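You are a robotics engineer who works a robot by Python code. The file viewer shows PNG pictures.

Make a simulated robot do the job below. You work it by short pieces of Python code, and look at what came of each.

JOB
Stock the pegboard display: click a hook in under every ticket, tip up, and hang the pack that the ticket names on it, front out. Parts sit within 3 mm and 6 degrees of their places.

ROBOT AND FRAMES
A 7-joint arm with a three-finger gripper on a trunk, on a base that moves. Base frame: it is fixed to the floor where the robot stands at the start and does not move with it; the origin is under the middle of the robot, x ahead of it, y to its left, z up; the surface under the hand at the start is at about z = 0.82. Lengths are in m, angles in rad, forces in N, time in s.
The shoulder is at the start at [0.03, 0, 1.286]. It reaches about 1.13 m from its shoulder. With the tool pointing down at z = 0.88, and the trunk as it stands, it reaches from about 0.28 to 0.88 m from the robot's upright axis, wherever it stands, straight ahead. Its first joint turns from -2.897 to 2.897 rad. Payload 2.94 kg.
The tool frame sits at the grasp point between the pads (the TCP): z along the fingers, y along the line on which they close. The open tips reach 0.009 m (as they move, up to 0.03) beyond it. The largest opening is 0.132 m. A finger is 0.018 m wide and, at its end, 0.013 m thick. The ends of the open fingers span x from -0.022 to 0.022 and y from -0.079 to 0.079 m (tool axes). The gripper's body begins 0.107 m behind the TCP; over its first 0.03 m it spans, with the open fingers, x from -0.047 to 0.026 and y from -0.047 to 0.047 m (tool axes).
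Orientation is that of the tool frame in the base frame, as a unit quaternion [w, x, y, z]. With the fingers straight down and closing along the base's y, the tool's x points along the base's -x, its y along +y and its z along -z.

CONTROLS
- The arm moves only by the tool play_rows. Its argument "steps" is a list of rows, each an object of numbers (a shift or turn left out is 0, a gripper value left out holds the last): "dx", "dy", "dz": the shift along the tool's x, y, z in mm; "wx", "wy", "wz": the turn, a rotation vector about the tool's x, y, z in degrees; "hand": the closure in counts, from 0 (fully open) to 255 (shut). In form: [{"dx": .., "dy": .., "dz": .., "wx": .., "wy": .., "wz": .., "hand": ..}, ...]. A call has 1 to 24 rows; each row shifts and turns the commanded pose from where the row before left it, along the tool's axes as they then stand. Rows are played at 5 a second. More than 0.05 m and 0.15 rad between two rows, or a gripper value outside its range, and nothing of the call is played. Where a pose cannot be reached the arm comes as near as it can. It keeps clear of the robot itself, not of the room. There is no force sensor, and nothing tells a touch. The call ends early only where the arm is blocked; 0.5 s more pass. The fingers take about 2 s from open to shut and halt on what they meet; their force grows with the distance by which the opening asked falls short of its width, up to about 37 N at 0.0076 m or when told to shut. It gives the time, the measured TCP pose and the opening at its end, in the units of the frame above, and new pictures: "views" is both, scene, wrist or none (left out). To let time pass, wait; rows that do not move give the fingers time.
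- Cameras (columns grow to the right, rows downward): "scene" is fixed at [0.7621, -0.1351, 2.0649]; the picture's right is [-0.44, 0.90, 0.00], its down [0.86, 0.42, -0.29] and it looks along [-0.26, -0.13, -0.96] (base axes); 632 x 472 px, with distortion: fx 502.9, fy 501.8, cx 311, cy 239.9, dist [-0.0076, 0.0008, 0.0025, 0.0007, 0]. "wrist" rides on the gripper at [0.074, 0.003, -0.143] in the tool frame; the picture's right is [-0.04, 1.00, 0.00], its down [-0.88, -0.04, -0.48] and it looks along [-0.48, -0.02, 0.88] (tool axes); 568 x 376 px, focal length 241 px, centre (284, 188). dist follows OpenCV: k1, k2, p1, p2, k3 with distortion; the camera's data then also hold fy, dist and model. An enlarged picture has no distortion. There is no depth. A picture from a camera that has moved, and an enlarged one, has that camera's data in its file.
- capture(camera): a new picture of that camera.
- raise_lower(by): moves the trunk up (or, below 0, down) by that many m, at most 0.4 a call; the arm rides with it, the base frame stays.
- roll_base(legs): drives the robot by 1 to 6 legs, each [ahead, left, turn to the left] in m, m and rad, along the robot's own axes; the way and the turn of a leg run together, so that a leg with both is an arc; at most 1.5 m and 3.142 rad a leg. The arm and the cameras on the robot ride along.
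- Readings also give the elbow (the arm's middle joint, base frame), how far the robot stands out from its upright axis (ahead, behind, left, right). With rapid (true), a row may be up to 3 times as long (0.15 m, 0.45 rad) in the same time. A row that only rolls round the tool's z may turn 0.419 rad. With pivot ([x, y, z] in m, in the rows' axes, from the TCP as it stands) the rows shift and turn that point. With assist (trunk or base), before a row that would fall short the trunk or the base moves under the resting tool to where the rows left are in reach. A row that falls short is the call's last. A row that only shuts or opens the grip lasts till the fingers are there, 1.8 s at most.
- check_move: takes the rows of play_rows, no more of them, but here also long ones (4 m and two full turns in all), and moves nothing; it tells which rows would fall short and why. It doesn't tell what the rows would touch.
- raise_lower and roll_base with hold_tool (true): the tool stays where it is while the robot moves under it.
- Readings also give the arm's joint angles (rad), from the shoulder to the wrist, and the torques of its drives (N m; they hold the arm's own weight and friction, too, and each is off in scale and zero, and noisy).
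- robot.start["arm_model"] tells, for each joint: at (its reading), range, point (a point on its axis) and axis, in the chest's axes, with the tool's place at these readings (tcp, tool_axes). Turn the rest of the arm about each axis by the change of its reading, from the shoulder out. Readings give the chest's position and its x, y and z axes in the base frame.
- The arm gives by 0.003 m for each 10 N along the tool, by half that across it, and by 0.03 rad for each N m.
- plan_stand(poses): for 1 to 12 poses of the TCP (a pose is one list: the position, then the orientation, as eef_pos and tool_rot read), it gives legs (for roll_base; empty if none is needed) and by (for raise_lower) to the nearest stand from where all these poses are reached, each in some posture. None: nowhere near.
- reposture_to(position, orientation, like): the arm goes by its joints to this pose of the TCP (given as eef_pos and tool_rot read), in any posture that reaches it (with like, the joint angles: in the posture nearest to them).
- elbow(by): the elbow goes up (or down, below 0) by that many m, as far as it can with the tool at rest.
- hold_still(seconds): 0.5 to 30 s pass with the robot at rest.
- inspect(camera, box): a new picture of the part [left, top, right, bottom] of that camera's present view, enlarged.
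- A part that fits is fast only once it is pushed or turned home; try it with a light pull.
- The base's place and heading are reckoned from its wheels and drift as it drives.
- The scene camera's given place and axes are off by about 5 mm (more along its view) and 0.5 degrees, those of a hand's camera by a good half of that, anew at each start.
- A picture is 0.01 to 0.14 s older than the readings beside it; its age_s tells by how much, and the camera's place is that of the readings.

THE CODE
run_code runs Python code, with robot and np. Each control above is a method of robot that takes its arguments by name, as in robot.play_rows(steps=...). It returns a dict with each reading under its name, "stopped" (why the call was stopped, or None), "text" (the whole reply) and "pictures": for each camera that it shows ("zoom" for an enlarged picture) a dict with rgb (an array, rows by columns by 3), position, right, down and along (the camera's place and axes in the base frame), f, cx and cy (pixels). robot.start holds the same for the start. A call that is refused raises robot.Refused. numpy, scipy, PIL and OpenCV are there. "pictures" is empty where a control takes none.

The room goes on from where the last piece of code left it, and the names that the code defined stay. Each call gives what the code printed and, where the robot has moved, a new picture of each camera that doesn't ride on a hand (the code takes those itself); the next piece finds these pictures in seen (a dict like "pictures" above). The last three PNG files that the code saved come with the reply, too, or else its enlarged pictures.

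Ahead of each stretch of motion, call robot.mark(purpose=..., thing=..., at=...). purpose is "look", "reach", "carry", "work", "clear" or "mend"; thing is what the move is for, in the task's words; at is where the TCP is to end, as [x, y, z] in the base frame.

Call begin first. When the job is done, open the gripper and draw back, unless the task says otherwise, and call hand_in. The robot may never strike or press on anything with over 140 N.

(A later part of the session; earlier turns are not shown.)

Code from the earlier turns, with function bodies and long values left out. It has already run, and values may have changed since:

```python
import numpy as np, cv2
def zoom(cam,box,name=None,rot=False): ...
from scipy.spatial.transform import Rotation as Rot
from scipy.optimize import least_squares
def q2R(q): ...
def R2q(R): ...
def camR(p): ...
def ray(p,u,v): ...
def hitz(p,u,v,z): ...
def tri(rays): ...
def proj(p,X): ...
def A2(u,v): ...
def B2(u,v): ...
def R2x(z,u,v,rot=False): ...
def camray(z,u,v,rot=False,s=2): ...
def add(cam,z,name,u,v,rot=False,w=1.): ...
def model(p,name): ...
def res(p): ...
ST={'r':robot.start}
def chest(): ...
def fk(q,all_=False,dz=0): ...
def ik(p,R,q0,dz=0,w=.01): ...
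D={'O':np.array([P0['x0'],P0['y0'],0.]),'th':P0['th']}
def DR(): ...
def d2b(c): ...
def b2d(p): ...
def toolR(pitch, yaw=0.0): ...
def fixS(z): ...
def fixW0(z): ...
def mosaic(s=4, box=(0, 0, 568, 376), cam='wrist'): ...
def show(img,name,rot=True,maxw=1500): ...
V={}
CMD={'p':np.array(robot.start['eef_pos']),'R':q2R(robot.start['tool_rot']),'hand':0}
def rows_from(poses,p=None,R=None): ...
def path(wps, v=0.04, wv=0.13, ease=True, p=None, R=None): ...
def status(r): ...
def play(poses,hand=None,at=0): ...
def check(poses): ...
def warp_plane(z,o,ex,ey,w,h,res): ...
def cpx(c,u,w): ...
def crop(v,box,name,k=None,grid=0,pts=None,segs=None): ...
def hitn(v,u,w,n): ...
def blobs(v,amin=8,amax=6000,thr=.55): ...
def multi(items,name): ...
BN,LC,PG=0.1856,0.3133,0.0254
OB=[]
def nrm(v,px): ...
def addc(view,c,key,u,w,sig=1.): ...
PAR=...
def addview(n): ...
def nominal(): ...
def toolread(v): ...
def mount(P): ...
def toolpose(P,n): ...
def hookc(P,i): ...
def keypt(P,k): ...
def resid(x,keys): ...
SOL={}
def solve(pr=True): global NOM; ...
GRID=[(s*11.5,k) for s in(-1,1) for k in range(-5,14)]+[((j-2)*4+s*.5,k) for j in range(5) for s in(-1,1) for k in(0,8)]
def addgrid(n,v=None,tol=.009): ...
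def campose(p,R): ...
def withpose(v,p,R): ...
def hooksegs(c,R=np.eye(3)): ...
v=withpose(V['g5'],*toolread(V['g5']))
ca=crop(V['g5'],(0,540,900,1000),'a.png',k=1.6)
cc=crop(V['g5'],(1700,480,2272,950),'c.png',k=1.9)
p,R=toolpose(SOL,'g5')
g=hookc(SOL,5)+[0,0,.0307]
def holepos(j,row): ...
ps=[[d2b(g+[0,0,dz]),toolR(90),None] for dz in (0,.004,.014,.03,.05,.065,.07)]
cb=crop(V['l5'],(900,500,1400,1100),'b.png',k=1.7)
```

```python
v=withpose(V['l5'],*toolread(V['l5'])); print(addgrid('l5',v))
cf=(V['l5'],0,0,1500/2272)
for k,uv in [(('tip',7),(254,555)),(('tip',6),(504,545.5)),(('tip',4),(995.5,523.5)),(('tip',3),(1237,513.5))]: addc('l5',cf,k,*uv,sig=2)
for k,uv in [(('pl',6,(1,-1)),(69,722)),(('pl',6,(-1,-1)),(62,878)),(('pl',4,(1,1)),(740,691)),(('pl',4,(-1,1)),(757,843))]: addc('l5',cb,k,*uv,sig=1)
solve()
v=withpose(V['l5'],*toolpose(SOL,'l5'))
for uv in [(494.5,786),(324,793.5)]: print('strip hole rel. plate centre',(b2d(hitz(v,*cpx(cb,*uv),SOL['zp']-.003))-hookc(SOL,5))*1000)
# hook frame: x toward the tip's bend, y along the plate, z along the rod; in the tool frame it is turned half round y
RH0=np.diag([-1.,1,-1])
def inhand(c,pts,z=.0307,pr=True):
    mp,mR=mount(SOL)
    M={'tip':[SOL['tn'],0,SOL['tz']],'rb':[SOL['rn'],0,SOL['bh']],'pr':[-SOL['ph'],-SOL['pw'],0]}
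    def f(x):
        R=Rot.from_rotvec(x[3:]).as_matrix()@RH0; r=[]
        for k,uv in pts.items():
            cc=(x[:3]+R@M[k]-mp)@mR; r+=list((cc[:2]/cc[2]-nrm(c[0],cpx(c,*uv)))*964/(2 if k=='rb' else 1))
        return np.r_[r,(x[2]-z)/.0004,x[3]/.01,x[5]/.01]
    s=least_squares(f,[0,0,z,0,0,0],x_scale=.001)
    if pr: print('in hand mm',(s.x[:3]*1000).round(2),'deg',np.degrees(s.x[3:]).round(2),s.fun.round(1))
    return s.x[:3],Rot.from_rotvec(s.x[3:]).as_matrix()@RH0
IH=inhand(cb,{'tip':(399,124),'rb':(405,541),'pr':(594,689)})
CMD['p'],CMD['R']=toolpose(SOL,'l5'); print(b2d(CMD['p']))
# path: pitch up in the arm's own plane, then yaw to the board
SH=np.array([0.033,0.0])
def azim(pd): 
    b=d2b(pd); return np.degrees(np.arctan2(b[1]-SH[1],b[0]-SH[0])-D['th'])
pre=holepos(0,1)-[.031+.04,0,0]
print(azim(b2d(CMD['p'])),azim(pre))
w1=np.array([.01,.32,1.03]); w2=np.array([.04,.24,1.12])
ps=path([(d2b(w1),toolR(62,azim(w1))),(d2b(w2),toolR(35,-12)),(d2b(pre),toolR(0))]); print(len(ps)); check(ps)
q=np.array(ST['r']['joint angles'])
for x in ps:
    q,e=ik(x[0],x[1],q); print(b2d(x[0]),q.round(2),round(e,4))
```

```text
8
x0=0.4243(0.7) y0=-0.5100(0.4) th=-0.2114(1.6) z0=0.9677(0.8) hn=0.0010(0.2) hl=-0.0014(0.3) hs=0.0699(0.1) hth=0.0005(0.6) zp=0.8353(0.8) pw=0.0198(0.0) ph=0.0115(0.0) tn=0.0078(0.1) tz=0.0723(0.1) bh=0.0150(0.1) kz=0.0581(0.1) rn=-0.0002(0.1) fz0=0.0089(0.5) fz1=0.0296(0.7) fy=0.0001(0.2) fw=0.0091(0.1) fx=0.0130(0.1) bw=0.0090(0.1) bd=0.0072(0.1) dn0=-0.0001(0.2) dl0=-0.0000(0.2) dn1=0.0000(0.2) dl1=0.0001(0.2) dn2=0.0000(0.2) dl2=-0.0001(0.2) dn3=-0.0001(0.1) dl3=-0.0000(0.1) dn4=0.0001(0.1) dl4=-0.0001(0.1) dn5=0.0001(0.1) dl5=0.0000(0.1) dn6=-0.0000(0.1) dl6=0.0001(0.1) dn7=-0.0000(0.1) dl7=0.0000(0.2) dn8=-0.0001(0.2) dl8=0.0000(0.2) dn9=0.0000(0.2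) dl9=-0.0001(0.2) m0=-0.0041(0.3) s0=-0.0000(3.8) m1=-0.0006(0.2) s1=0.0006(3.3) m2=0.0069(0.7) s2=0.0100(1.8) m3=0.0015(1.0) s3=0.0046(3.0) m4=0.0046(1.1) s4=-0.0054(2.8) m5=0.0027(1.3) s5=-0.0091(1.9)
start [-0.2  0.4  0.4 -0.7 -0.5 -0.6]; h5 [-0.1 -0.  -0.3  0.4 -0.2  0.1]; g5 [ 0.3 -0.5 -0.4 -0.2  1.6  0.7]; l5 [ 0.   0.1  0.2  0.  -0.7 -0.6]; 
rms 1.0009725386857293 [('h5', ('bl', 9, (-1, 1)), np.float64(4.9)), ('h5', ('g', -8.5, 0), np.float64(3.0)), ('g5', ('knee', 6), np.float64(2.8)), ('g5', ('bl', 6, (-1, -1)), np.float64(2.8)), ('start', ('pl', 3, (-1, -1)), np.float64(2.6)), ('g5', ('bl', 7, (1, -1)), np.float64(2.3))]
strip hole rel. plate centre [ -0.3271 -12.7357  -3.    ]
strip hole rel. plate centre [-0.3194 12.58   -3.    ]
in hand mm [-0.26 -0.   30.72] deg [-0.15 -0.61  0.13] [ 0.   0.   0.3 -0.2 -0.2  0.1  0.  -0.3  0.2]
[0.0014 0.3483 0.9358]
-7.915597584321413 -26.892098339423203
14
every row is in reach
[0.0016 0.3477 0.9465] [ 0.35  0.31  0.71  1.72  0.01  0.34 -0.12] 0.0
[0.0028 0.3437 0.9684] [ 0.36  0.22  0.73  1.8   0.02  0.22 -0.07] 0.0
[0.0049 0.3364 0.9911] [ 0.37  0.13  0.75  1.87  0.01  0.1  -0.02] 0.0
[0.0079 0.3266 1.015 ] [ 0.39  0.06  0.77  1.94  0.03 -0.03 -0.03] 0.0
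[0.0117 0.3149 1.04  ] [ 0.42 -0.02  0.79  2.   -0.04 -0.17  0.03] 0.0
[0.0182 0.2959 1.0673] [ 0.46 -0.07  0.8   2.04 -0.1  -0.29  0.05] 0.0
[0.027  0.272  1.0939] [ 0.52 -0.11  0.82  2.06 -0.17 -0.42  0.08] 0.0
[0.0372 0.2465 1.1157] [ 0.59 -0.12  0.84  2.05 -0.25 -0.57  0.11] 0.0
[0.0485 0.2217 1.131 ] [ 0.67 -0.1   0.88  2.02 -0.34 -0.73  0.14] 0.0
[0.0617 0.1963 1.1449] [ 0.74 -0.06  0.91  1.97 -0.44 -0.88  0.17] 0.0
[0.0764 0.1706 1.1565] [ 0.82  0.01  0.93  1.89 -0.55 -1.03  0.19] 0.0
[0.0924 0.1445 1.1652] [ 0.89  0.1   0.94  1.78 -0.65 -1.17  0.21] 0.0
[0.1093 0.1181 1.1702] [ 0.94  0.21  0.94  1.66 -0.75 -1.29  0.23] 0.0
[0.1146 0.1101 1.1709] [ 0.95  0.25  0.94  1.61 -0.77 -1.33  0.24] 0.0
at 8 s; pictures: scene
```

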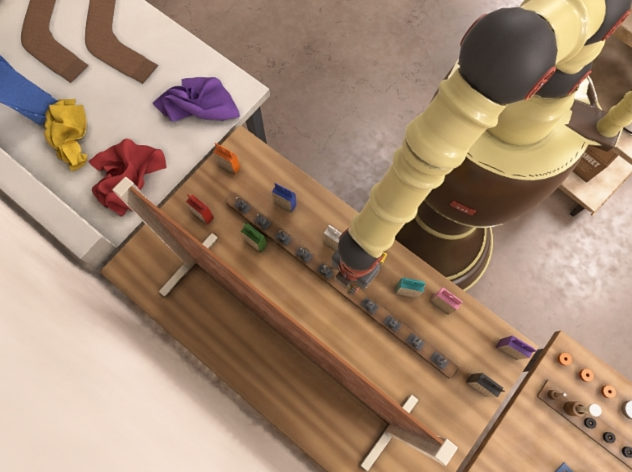

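```python
w1=np.array([.025,.32,1.03]); w2=np.array([.07,.24,1.12])
ps=path([(d2b(w1),toolR(62,azim(w1))),(d2b(w2),toolR(35,-12)),(d2b(pre),toolR(0))]); check(ps)
r=play(ps)
V['p0']=mosaic(4); show(V['p0'],'a.png')
z=zoom('scene',[150,150,350,330],'b.png')
```

```text
every row is in reach
t 11.7 stopped None tcp(d) [0.116  0.1114 1.1718] err tool mm [-0.9  1.3  1.4] rot deg [-0.1 -0.   0. ] grip 0.0179
   q [0.948, 0.204, 1.0, 1.576, -0.773, -1.311, 0.248] tau [-0.59, -26.09, -22.56, -7.55, 0.74, -2.67, 0.1]
at 12 s; pictures: scene, a.png, b.png
```

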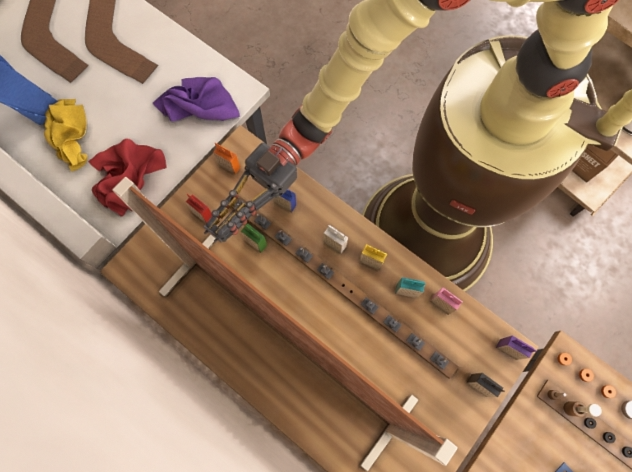

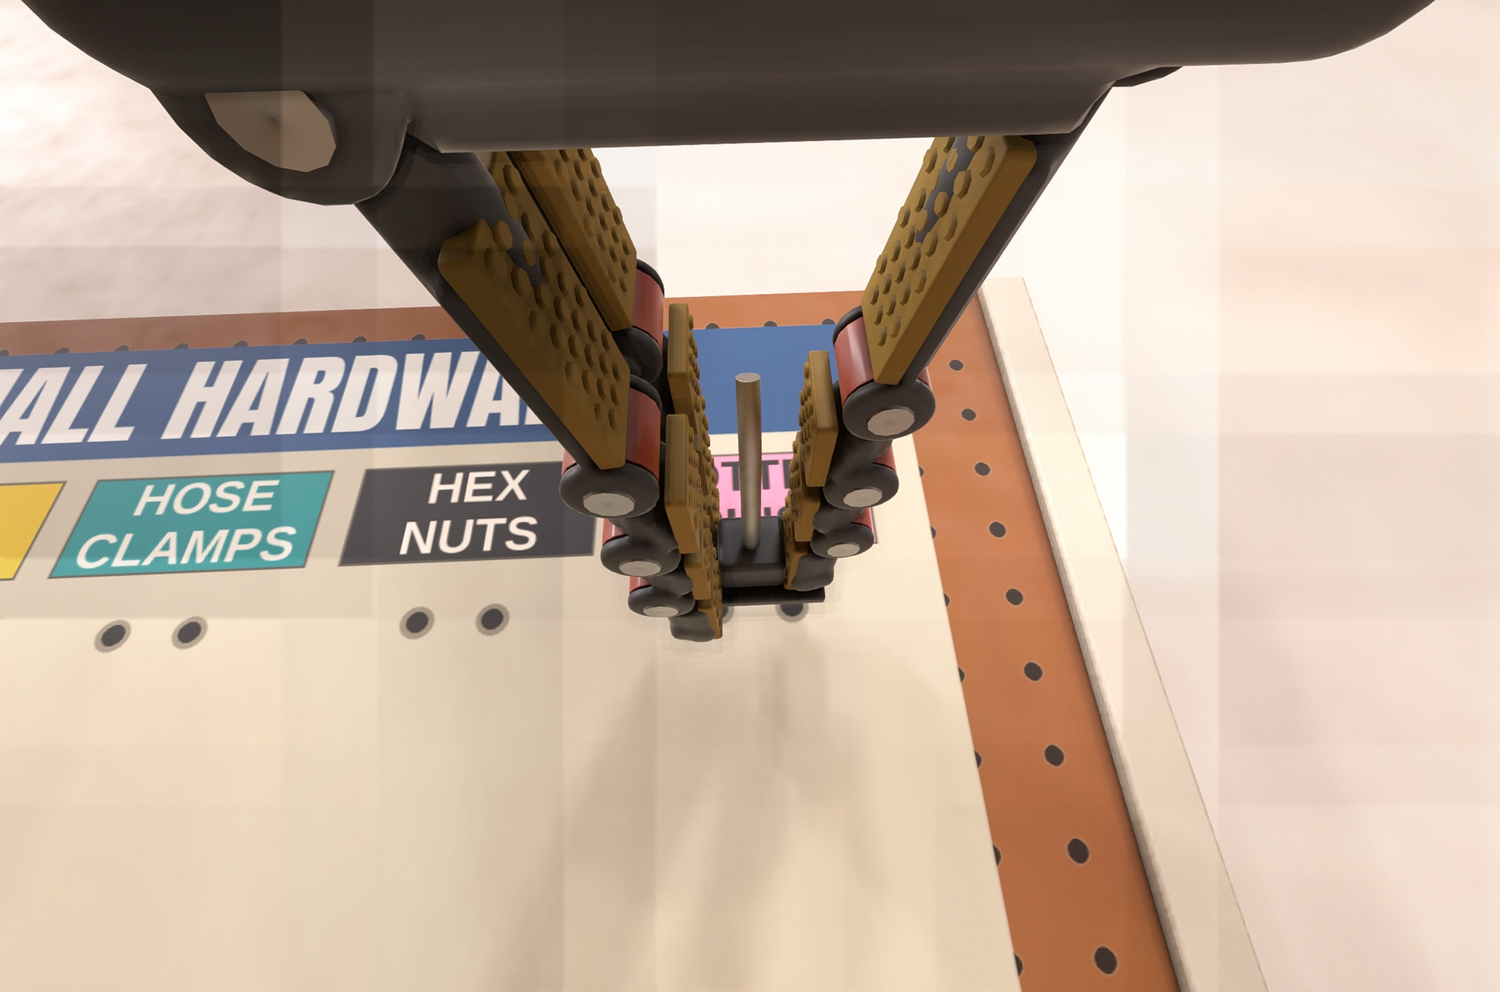

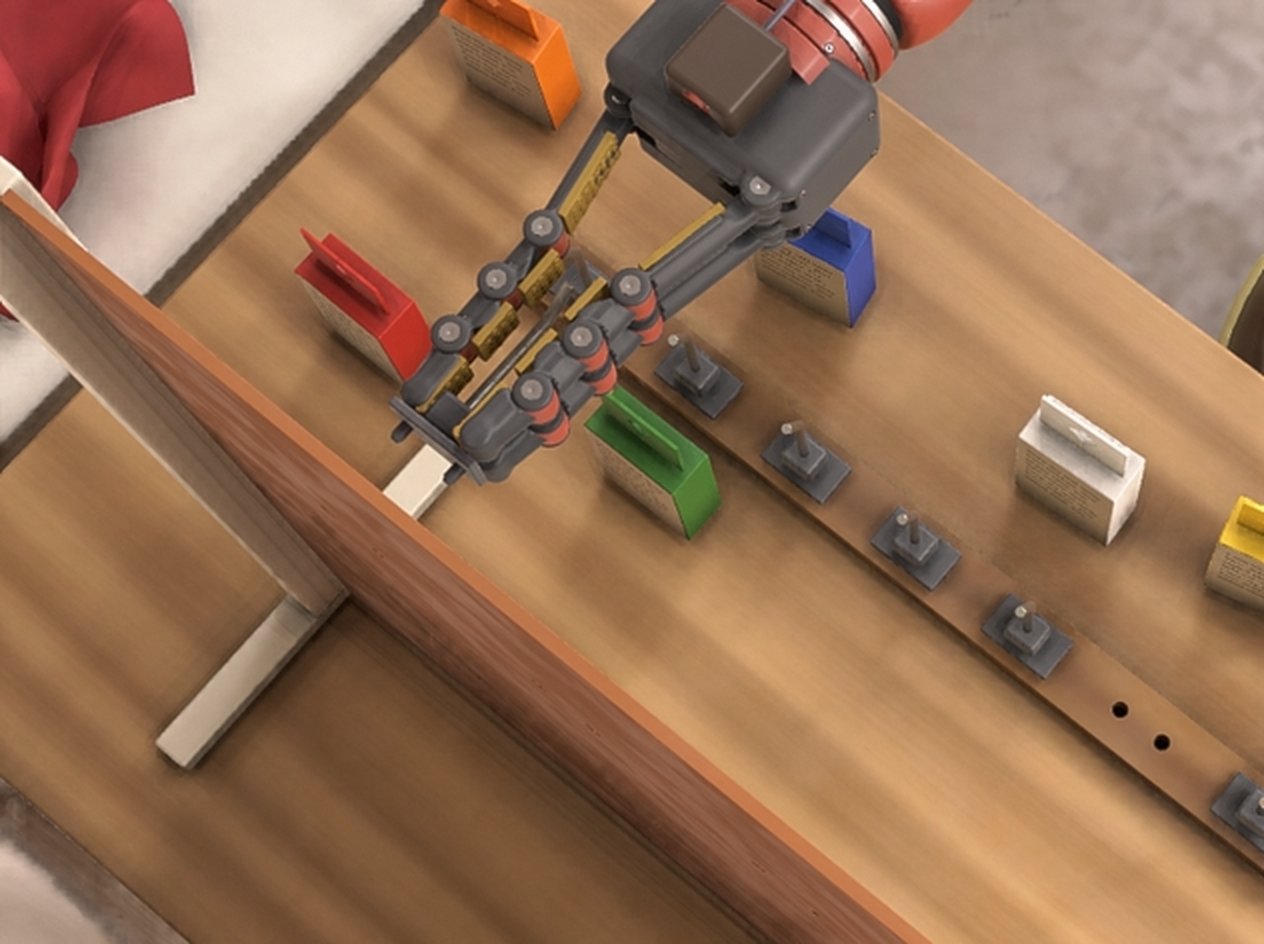

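```python
PAR['dsh']=(0,.001); PAR['gl']=(0,.0005); PAR['gz']=(0,.0005)
_keypt=keypt
def keypt(P,k):
    X=_keypt(P,k)
    if k[0]=='g' and abs(k[1])>10: X=X+[P['dsh'],P['gl'],P['gz']]
    return X
v=withpose(V['p0'],*toolread(V['p0'])); print(addgrid('p0',v,.006)); print([o[1] for o in OB if o[0]=='p0'])
solve()
cb=crop(V['p0'],(900,500,1400,1100),'b.png',k=1.7)
p,R=toolpose(SOL,'p0'); print(b2d(p),Rot.from_matrix(toolR(0).T@R).as_rotvec(degrees=True),holepos(0,1))
print([(o[1],(resid(np.array(list(SOL.values())),list(SOL))[2*i:2*i+2]*.4).round(2)) for i,o in enumerate(OB) if o[0]=='p0'])
```

```text
13
[('g', -11.5, 12), ('g', -11.5, 11), ('g', -11.5, 10), ('g', -11.5, 9), ('g', -11.5, 8), ('g', -4.5, 8), ('g', -3.5, 8), ('g', -0.5, 8), ('g', 0.5, 8), ('g', -11.5, 7), ('g', -11.5, 6), ('g', -11.5, 5), ('g', -11.5, 4)]
x0=0.4252(0.5) y0=-0.5103(0.3) th=-0.2100(1.0) z0=0.9686(0.5) hn=0.0009(0.2) hl=-0.0014(0.3) hs=0.0699(0.1) hth=0.0004(0.6) zp=0.8363(0.6) pw=0.0198(0.0) ph=0.0115(0.0) tn=0.0078(0.1) tz=0.0723(0.1) bh=0.0150(0.1) kz=0.0582(0.1) rn=-0.0002(0.1) fz0=0.0081(0.6) fz1=0.0287(0.8) fy=0.0001(0.2) fw=0.0091(0.1) fx=0.0130(0.1) bw=0.0090(0.1) bd=0.0072(0.1) dn0=-0.0001(0.2) dl0=-0.0000(0.2) dn1=0.0000(0.2) dl1=0.0001(0.2) dn2=0.0000(0.2) dl2=-0.0001(0.2) dn3=-0.0000(0.1) dl3=-0.0000(0.1) dn4=0.0001(0.1) dl4=-0.0000(0.1) dn5=0.0001(0.1) dl5=0.0000(0.1) dn6=-0.0000(0.1) dl6=0.0001(0.1) dn7=-0.0000(0.1) dl7=0.0000(0.2) dn8=-0.0001(0.2) dl8=0.0000(0.2) dn9=0.0000(0.2) dl9=-0.0001(0.2) m0=-0.0042(0.3) s0=0.0002(3.8) m1=-0.0005(0.2) s1=0.0008(3.3) m2=0.0058(0.5) s2=0.0113(1.8) m3=0.0009(0.9) s3=0.0044(3.0) m4=0.0049(0.9) s4=-0.0058(2.8) m5=0.0016(0.8) s5=-0.0103(1.5) dsh=-0.0001(0.1) gl=-0.0000(0.1) gz=0.0001(0.1)
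start [ 0.1  0.   0.3 -0.5 -0.2 -0.6]; h5 [ 0.2 -0.1 -0.3  0.5  0.3  0. ]; g5 [ 0.5 -0.6 -0.4 -0.2  1.9  0.6]; l5 [ 0.2  0.   0.1  0.2 -0.4 -0.7]; p0 [-1.6  0.7  0.2 -0.2 -1.4 -0.3]; 
rms 0.9816695849182393 [('h5', ('bl', 9, (-1, 1)), np.float64(4.9)), ('g5', ('knee', 6), np.float64(2.8)), ('g5', ('bl', 6, (-1, -1)), np.float64(2.8)), ('start', ('pl', 3, (-1, -1)), np.float64(2.6)), ('h5', ('g', -8.5, 0), np.float64(2.6)), ('g5', ('bl', 7, (1, -1)), np.float64(2.3))]
[0.1137 0.111  1.1714] [-0.1138 -0.0226 -0.0324] [0.1856 0.1101 1.1718]
[(('g', -11.5, 12), array([0.14, 0.35])), (('g', -11.5, 11), array([0.05, 0.14])), (('g', -11.5, 10), array([ 0.01, -0.2 ])), (('g', -11.5, 9), array([0.01, 0.1 ])), (('g', -11.5, 8), array([0.11, 0.41])), (('g', -4.5, 8), array([-0.4 , -0.28])), (('g', -3.5, 8), array([ 0.04, -0.19])), (('g', -0.5, 8), array([-0.12,  0.14])), (('g', 0.5, 8), array([0.21, 0.21])), (('g', -11.5, 7), array([0.05, 0.08])), (('g', -11.5, 6), array([-0.07, -0.45])), (('g', -11.5, 5), array([-0.01, -0.26])), (('g', -11.5, 4), array([0.03, 0.12]))]
at 12 s; pictures: b.png
```

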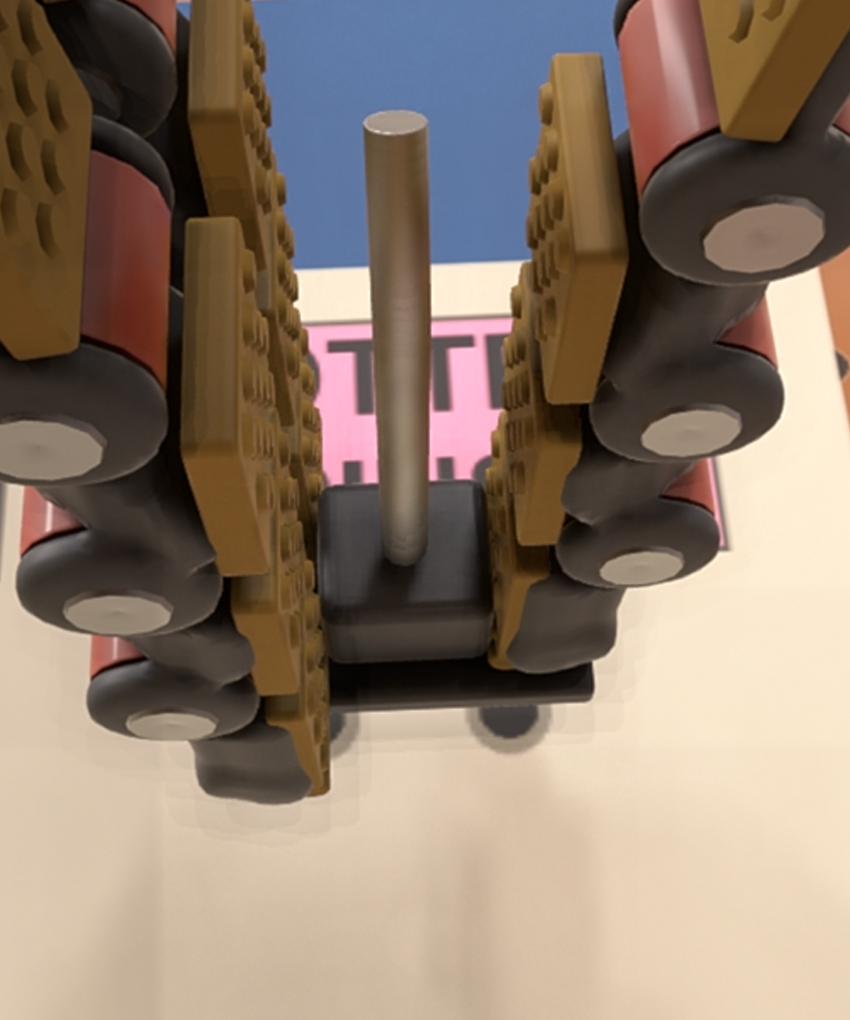

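```python
def locate(v,pr=True,tol=.006,extra=None):
    # tool pose from the board's holes, with the readings as a weak prior
    p0,R0=toolread(v); vv=withpose(v,p0,R0); B=blobs(v); G=np.array([keypt(SOL,('g',)+g) for g in GRID]); Xs=[];xy=[]
    for b in B:
        X=hitn(vv,b[0],b[1],BN); d=np.linalg.norm(G[:,1:]-X[1:],axis=1); i=d.argmin()
        dist=np.linalg.norm(d2b(X)-vv['position']); dia=b[3]/v['f']*dist
        if d[i]<tol and .004<dia<.016: Xs.append(d2b(G[i])); xy.append(nrm(v,b))
    if extra:
        for X,px in extra: Xs.append(d2b(X)); xy.append(nrm(v,px))
    Xs=np.array(Xs).reshape(-1,3); xy=np.array(xy).reshape(-1,2)
    def f(e):
        o,C=campose(p0+e[:3],R0@Rot.from_rotvec(e[3:]).as_matrix()); c=(Xs-o)@C
        return np.r_[((c[:,:2]/c[:,2:]-xy)*964/.4).ravel(),e[:3]/.001,e[3:]/.002]
    s=least_squares(f,np.zeros(6),x_scale=.001,loss='soft_l1',f_scale=1.5); e=s.x
    p,R=p0+e[:3],R0@Rot.from_rotvec(e[3:]).as_matrix(); v['pose']=(p,R)
    if pr: print('locate n',len(Xs),'rms px',round(float(np.sqrt(np.mean(s.fun[:-6]**2))*.4),2) if len(Xs) else None,'vs reading',(e*1000).round(1),'sd',(np.sqrt(np.diag(np.linalg.inv(s.jac.T@s.jac)))*1000).round(1)[:3],'tcp',b2d(p),'vs cmd(d)',((p-CMD['p'])@DR()*1000).round(1),Rot.from_matrix(CMD['R'].T@R).as_rotvec(degrees=True).round(2))
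    return p,R
def RHB(): return DR()@np.array([[0,0,1.],[0,1,0],[-1,0,0]]).T
PT_=.003
def toolfor(j,row,gap,ih):
    R=RHB()@ih[1].T; return d2b(holepos(j,row)-[PT_+gap,0,-.00015])-R@ih[0],R
def hookerr(pose,j,row,ih):
    p,R=pose; c=b2d(p+R@ih[0])-holepos(j,row); print('hook: gap %.1f, left %.1f, up %.1f mm'%(-(c[0]+PT_)*1000,c[1]*1000,c[2]*1000),'rot(n,l,z) deg',(Rot.from_matrix(R@ih[1]@RHB().T).as_rotvec(degrees=True)@DR()).round(2))
IH=inhand(cb,{'tip':(395.5,123),'rb':(405,545),'pr':(594,689)},z=SOL['fz1']+.0011)
pose=locate(V['p0']); hookerr(pose,0,1,IH); hookerr(toolpose(SOL,'p0'),0,1,IH)
CMD['p'],CMD['R']=pose
r=play([list(toolfor(0,1,g,IH))+[None] for g in (.034,.022,.015,.014)])
V['q0']=mosaic(4); pose=locate(V['q0']); hookerr(pose,0,1,IH)
cb=crop(V['q0'],(900,500,1400,1100),'b.png',k=1.7)
z=zoom('scene',[170,195,275,275],'a.png')
```

```text
in hand mm [-0.14  0.02 29.84] deg [-0.02 -0.36 -0.09] [-0.  -0.1  0.5  0.7 -0.2 -0.2  0.1 -0.  -0.2]
locate n 13 rms px 0.2 vs reading [-1.6  0.7  0.2 -0.2 -1.6 -0.3] sd [0.  0.1 0.1] tcp [0.1137 0.111  1.1714] vs cmd(d) [-0.1  1.   0.5] [-0.19 -0.03 -0.03]
hook: gap 39.0, left 0.9, up -0.3 mm rot(n,l,z) deg [-0.12 -0.39  0.13]
hook: gap 39.0, left 0.9, up -0.3 mm rot(n,l,z) deg [-0.12 -0.38  0.13]
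t 13.5 stopped None tcp(d) [0.1405 0.1092 1.1716] err tool mm [ 0.4 -0.8  1.7] rot deg [ 0.29  0.11 -0.3 ] grip 0.0179
   q [0.911, 0.234, 0.981, 1.536, -0.737, -1.269, 0.253] tau [0.3, -27.39, -22.45, -7.52, 0.64, -2.84, 0.01]
locate n 12 rms px 0.23 vs reading [-1.   0.1 -0.8  0.2  0.1 -0.1] sd [0.  0.1 0.1] tcp [0.1394 0.1094 1.1709] vs cmd(d) [ 0.6 -0.7 -1.2] [ 0.31  0.1  -0.29]
hook: gap 13.4, left -0.8, up -1.1 mm rot(n,l,z) deg [-0.29  0.1  -0.31]
at 14 s; pictures: scene, b.png, a.png
```

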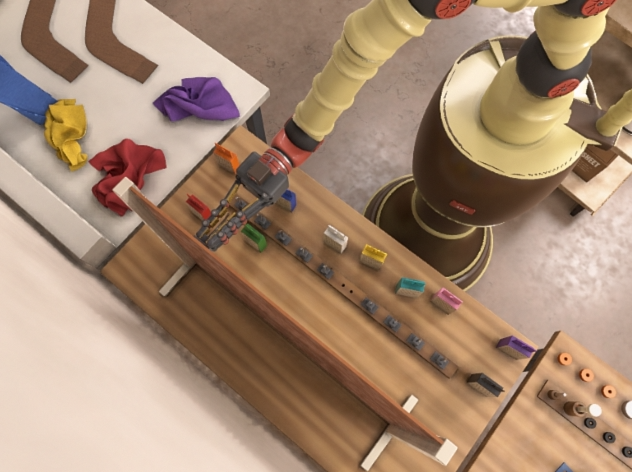

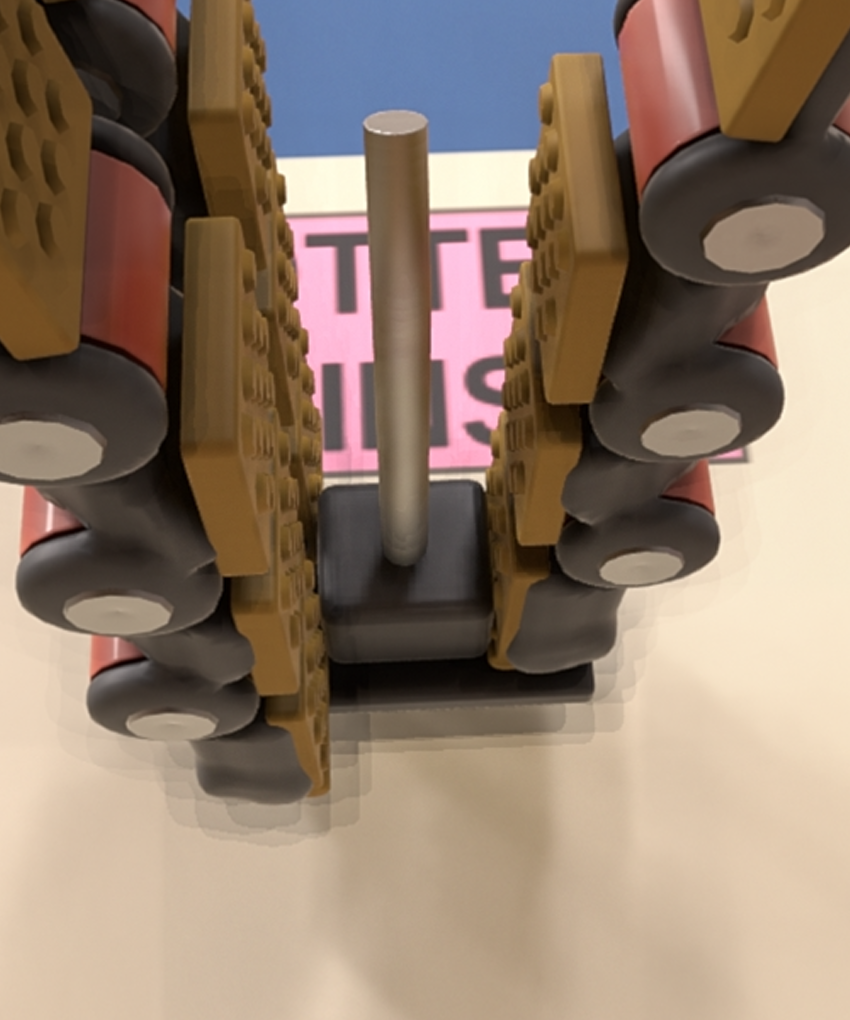

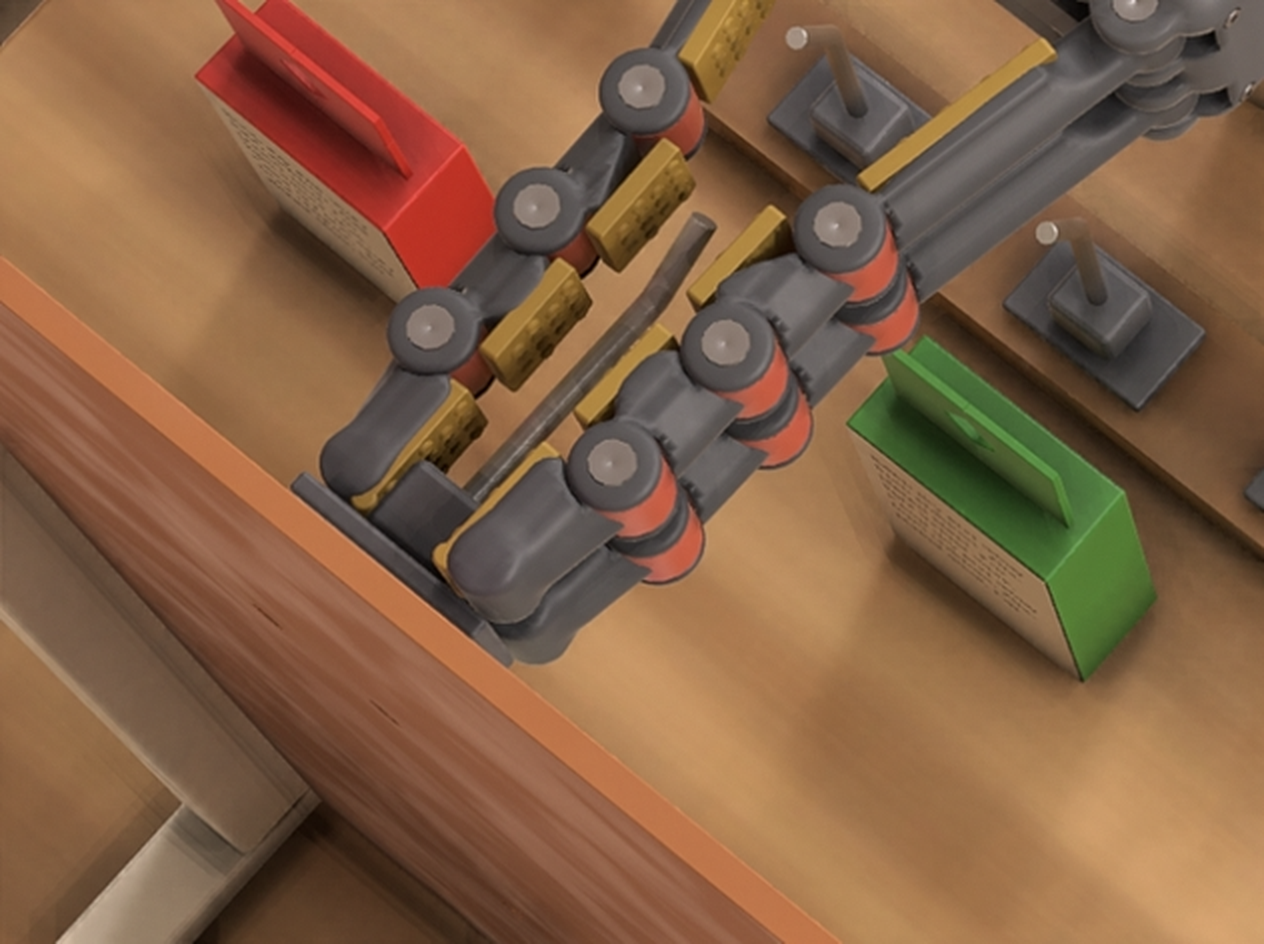

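```python
CMD['p'],CMD['R']=pose
robot.mark(purpose='work',thing='hook',at=[float(x) for x in toolfor(0,1,0,IH)[0]])
r=play([list(toolfor(0,1,g,IH))+[None] for g in (.012,.009,.005,.001,-.003,-.005)])
V['i0']=mosaic(4); pose=locate(V['i0']); hookerr(pose,0,1,IH)
cb=crop(V['i0'],(900,500,1400,1100),'b.png',k=1.7)
```

```text
t 14.9 stopped None tcp(d) [0.1511 0.11   1.1733] err tool mm [-1.2 -0.1 -6.6] rot deg [-0.19 -0.36 -0.09] grip 0.0179
   q [0.894, 0.26, 0.969, 1.504, -0.728, -1.26, 0.267] tau [-4.25, -28.31, -26.06, -11.23, 0.68, -2.53, 0.04]
locate n 10 rms px 0.23 vs reading [-0.7 -0.2 -1.2  0.2  0.8  2.1] sd [0.  0.1 0. ] tcp [0.151  0.1102 1.1714] vs cmd(d) [-6.8  0.1 -0.7] [-0.14 -0.26  0.09]
hook: gap 1.8, left 0.2, up -0.4 mm rot(n,l,z) deg [ 0.09 -0.26  0.14]
at 15 s; pictures: scene, b.png
```

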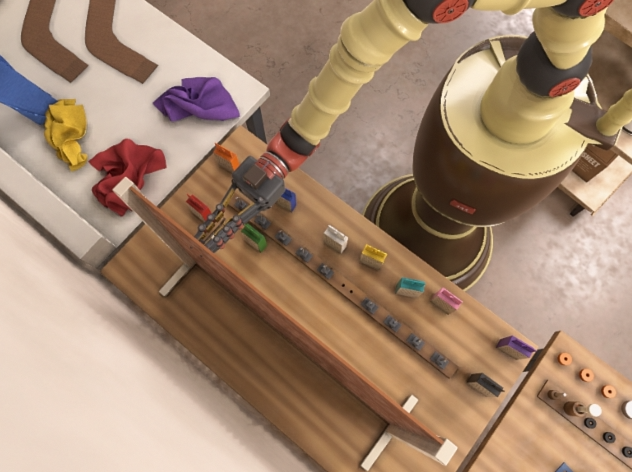

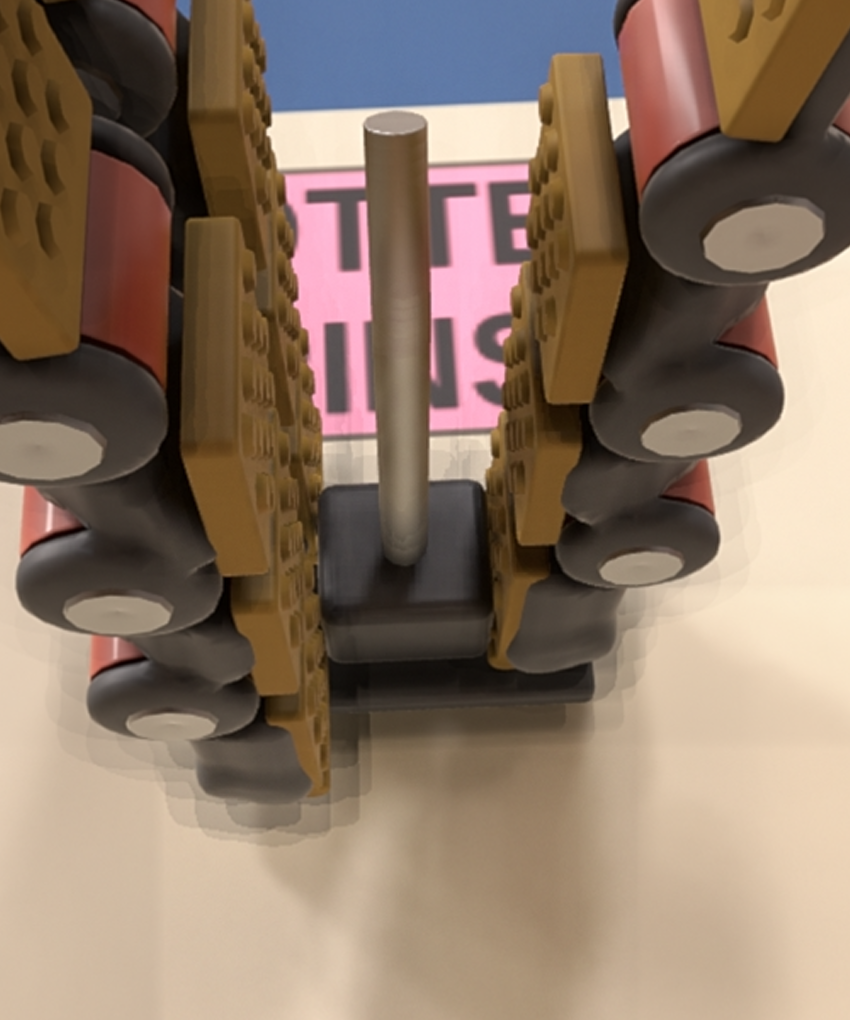

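```python
r=play([list(toolfor(0,1,g,IH))+[None] for g in (-.0075,-.010)])
V['j0']=mosaic(4); pose=locate(V['j0']); hookerr(pose,0,1,IH)
cb=crop(V['j0'],(900,500,1400,1100),'b.png',k=1.7)
```

```text
t 15.6 stopped None tcp(d) [0.1511 0.11   1.1733] err tool mm [ -1.2  -0.1 -11.6] rot deg [-0.27 -0.33  0.15] grip 0.0179
   q [0.89, 0.269, 0.967, 1.497, -0.726, -1.257, 0.269] tau [-6.7, -28.18, -27.96, -13.86, 0.88, -2.1, 0.1]
locate n 10 rms px 0.24 vs reading [-0.7 -0.2 -1.2  0.8  0.4  0.2] sd [0.  0.1 0. ] tcp [0.151  0.1102 1.1714] vs cmd(d) [-11.8   0.1  -0.7] [-0.14 -0.29  0.13]
hook: gap 1.8, left 0.2, up -0.4 mm rot(n,l,z) deg [ 0.13 -0.29  0.14]
at 16 s; pictures: scene, b.png
```

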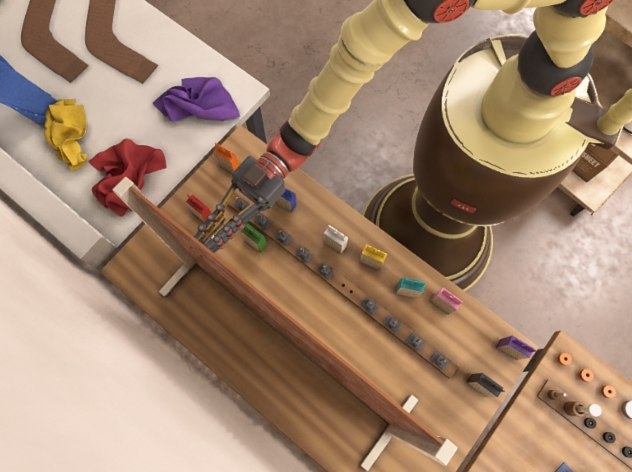

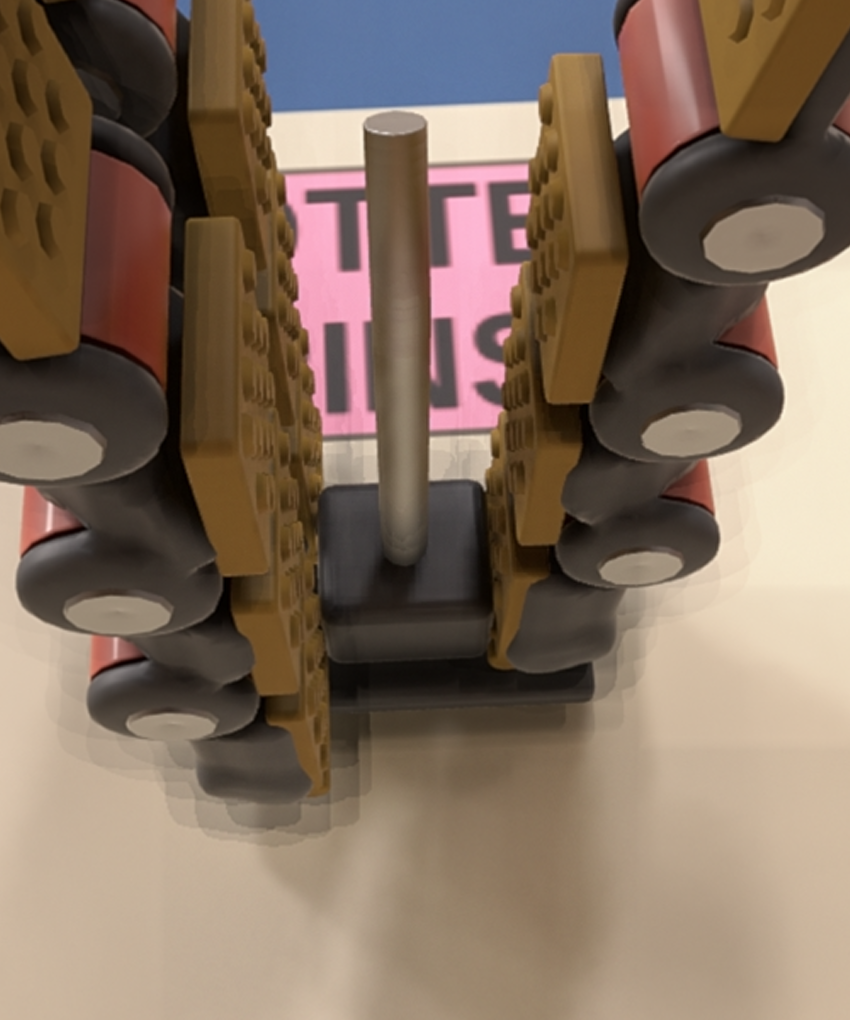

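```python
r=play([list(toolfor(0,1,g,IH))+[None] for g in (-.003,.002,.005)])
V['k0']=mosaic(4); pose=locate(V['k0']); hookerr(pose,0,1,IH)
cb=crop(V['k0'],(900,500,1400,1100),'b.png',k=1.7)
```

```text
t 16.4 stopped None tcp(d) [0.1511 0.11   1.1733] err tool mm [-1.3 -0.1  3.4] rot deg [-0.2  -0.26  0.06] grip 0.0179
   q [0.899, 0.251, 0.972, 1.515, -0.731, -1.265, 0.267] tau [0.67, -27.93, -21.91, -6.61, 0.29, -3.11, -0.01]
locate n 10 rms px 0.24 vs reading [-0.7 -0.2 -1.2  0.6  0.1  1.1] sd [0.  0.1 0. ] tcp [0.1509 0.1102 1.1714] vs cmd(d) [ 3.2  0.1 -0.6] [-0.11 -0.23  0.12]
hook: gap 1.8, left 0.2, up -0.4 mm rot(n,l,z) deg [ 0.12 -0.23  0.11]
at 16 s; pictures: scene, b.png
```

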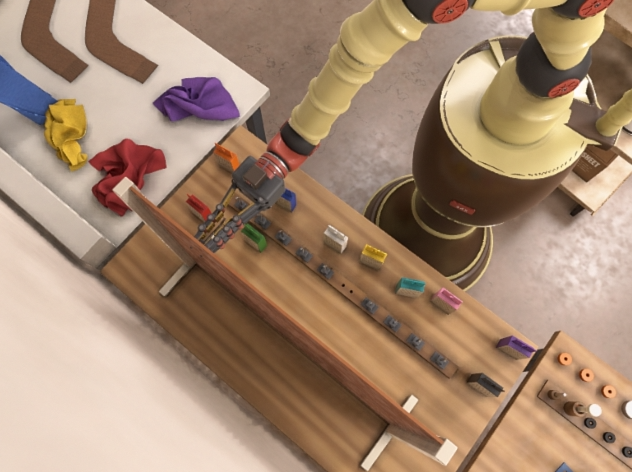

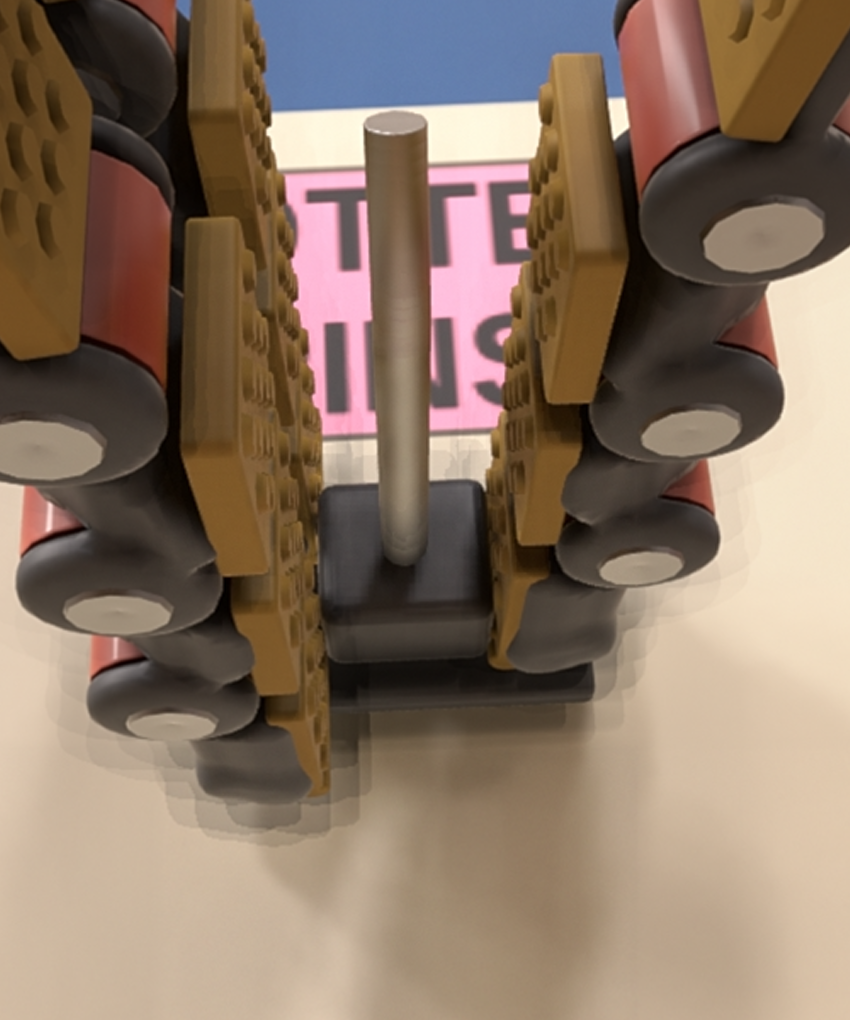

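```python
r=play([list(toolfor(0,1,g,IH))+[None] for g in (.008,)])
V['k0']=mosaic(3); pose=locate(V['k0']); hookerr(pose,0,1,IH)
cb=crop(V['k0'],(675,375,1050,825),'b.png',k=1.7*4/3)
```

```text
t 17.3 stopped None tcp(d) [0.1451 0.111  1.1734] err tool mm [-1.4  1.   0.3] rot deg [-0.19 -0.18  0.05] grip 0.0179
   q [0.906, 0.244, 0.974, 1.524, -0.74, -1.271, 0.265] tau [-0.34, -27.48, -23.19, -7.99, 0.83, -2.7, 0.09]
locate n 12 rms px 0.25 vs reading [-2.8  0.4  0.   0.8 -1.2  0.2] sd [0.  0.1 0.1] tcp [0.1421 0.1109 1.1735] vs cmd(d) [-2.7  0.8  1.5] [-0.19 -0.24  0.04]
hook: gap 10.7, left 0.9, up 1.8 mm rot(n,l,z) deg [ 0.04 -0.24  0.19]
at 17 s; pictures: scene, b.png
```

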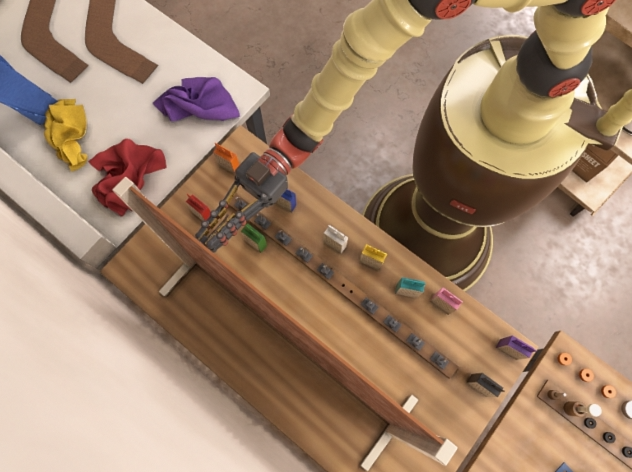

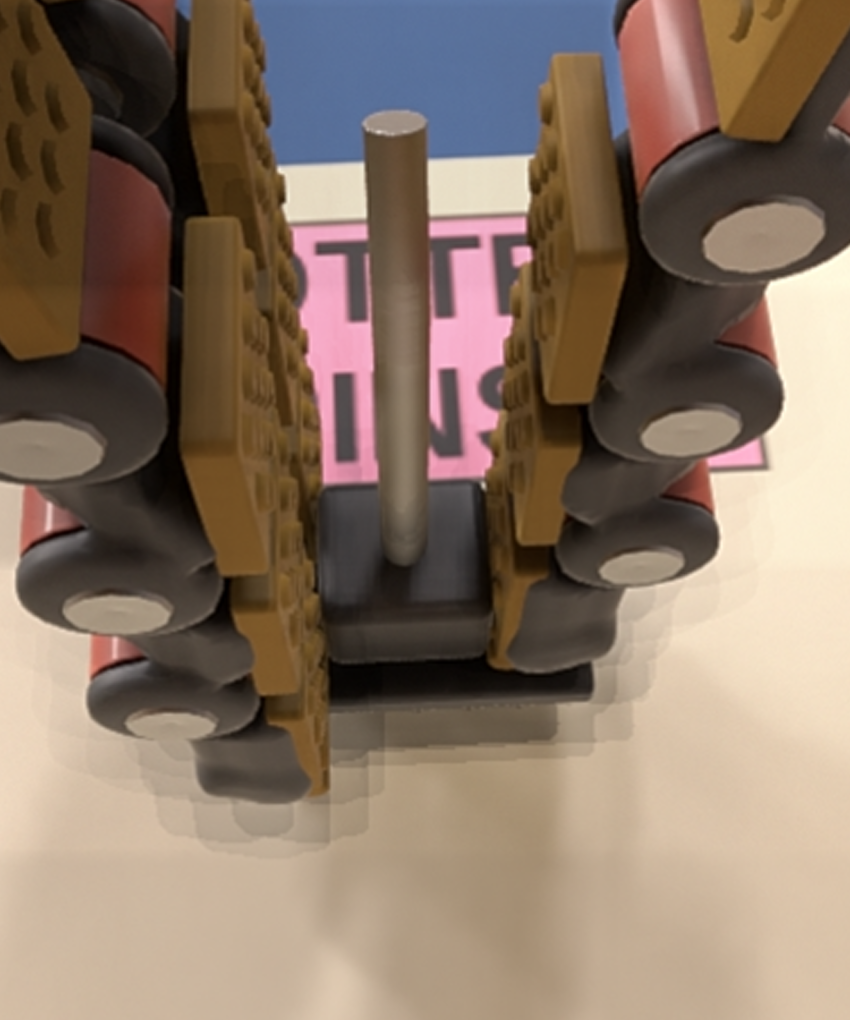

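```python
def shift(va,vb,box,rad=14):
    # box in va's rotated picture; returns normalised positions of the patch centre in va and vb
    H,W=va['rgb'].shape[:2]; x0,y0,x1,y1=W-box[2],H-box[3],W-box[0],H-box[1]
    T=va['rgb'][y0:y1,x0:x1].astype(np.float32)
    k=va['f']/vb['f']; M=np.array([[k,0,va['cx']-k*vb['cx']],[0,k,va['cy']-k*vb['cy']]]); B=cv2.warpAffine(vb['rgb'],M,(W,H),flags=cv2.INTER_CUBIC).astype(np.float32)
    S=B[y0-rad:y1+rad,x0-rad:x1+rad]; c=cv2.matchTemplate(S,T,cv2.TM_CCOEFF_NORMED); j,i=np.unravel_index(c.argmax(),c.shape)
    i=min(max(i,1),2*rad-1); j=min(max(j,1),2*rad-1)
    di=(c[j,i-1]-c[j,i+1])/(2*(c[j,i-1]-2*c[j,i]+c[j,i+1])); dj=(c[j-1,i]-c[j+1,i])/(2*(c[j-1,i]-2*c[j,i]+c[j+1,i]))
    return -np.array([i+di-rad,j+dj-rad]),float(c.max())
print(V['c5']['cx'],V['c5']['cy'],V['c5']['rgb'].shape)
bx={'tip':(1098,552,1152,590),'blocktop':(1085,770,1185,800),'plateR':(1215,895,1255,920),'nbL':(858,895,890,940),'nbR':(1385,778,1398,830),'stripnear':(1100,945,1350,985)}
for k,b in bx.items(): print(k,'c5',shift(V['g5'],V['c5'],b),'l5',shift(V['g5'],V['l5'],b) if k in('tip','blocktop','plateR') else '')
a=multi([(V['g5'],(848,500,1416,1050),1.3)],'a.png')
vv=dict(V['g5']); vb=V['c5']; M=np.array([[1,0,vv['cx']-vb['cx']],[0,1,vv['cy']-vb['cy']]]); B=cv2.warpAffine(vb['rgb'],M,vv['rgb'].shape[1::-1])
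vv['rgb']=np.dstack([V['g5']['rgb'][...,0],B[...,0],B[...,0]]); crop(vv,(848,500,1416,1050),'a.png',k=2)
V['k1']=mosaic(4); pose=locate(V['k1']); hookerr(pose,0,1,IH)
crop(V['j0'],(950,780,1400,1050),'b.png',k=3)
z=zoom('scene',[180,210,250,262],'c.png')
```

```text
280.0 392.0 (720, 568, 3)
tip c5 (array([2.9594, 7.6197]), 0.9342352151870728) l5 (array([9.6176, 3.4023]), 0.8349776864051819)
blocktop c5 (array([1.8001, 5.7507]), 0.8702702522277832) l5 (array([ 5.7117, 11.7668]), 0.4663201868534088)
plateR c5 (array([1.4489, 6.7041]), 0.8723982572555542) l5 (array([-4.8697,  3.949 ]), 0.25734788179397583)
nbL c5 (array([-14.6627,   2.7111]), 0.356380820274353) l5 
nbR c5 (array([ 13.8692, -15.6227], dtype=float32), 0.5831329226493835) l5 
stripnear c5 (array([23.2737,  6.3023]), 0.9577723741531372) l5 
locate n 12 rms px 0.25 vs reading [-2.8  0.3 -0.   0.7 -1.4  0.2] sd [0.  0.1 0.1] tcp [0.1421 0.1108 1.1735] vs cmd(d) [-2.7  0.7  1.4] [-0.19 -0.25  0.04]
hook: gap 10.7, left 0.8, up 1.7 mm rot(n,l,z) deg [ 0.04 -0.25  0.19]
at 17 s; pictures: a.png, b.png, c.png
```

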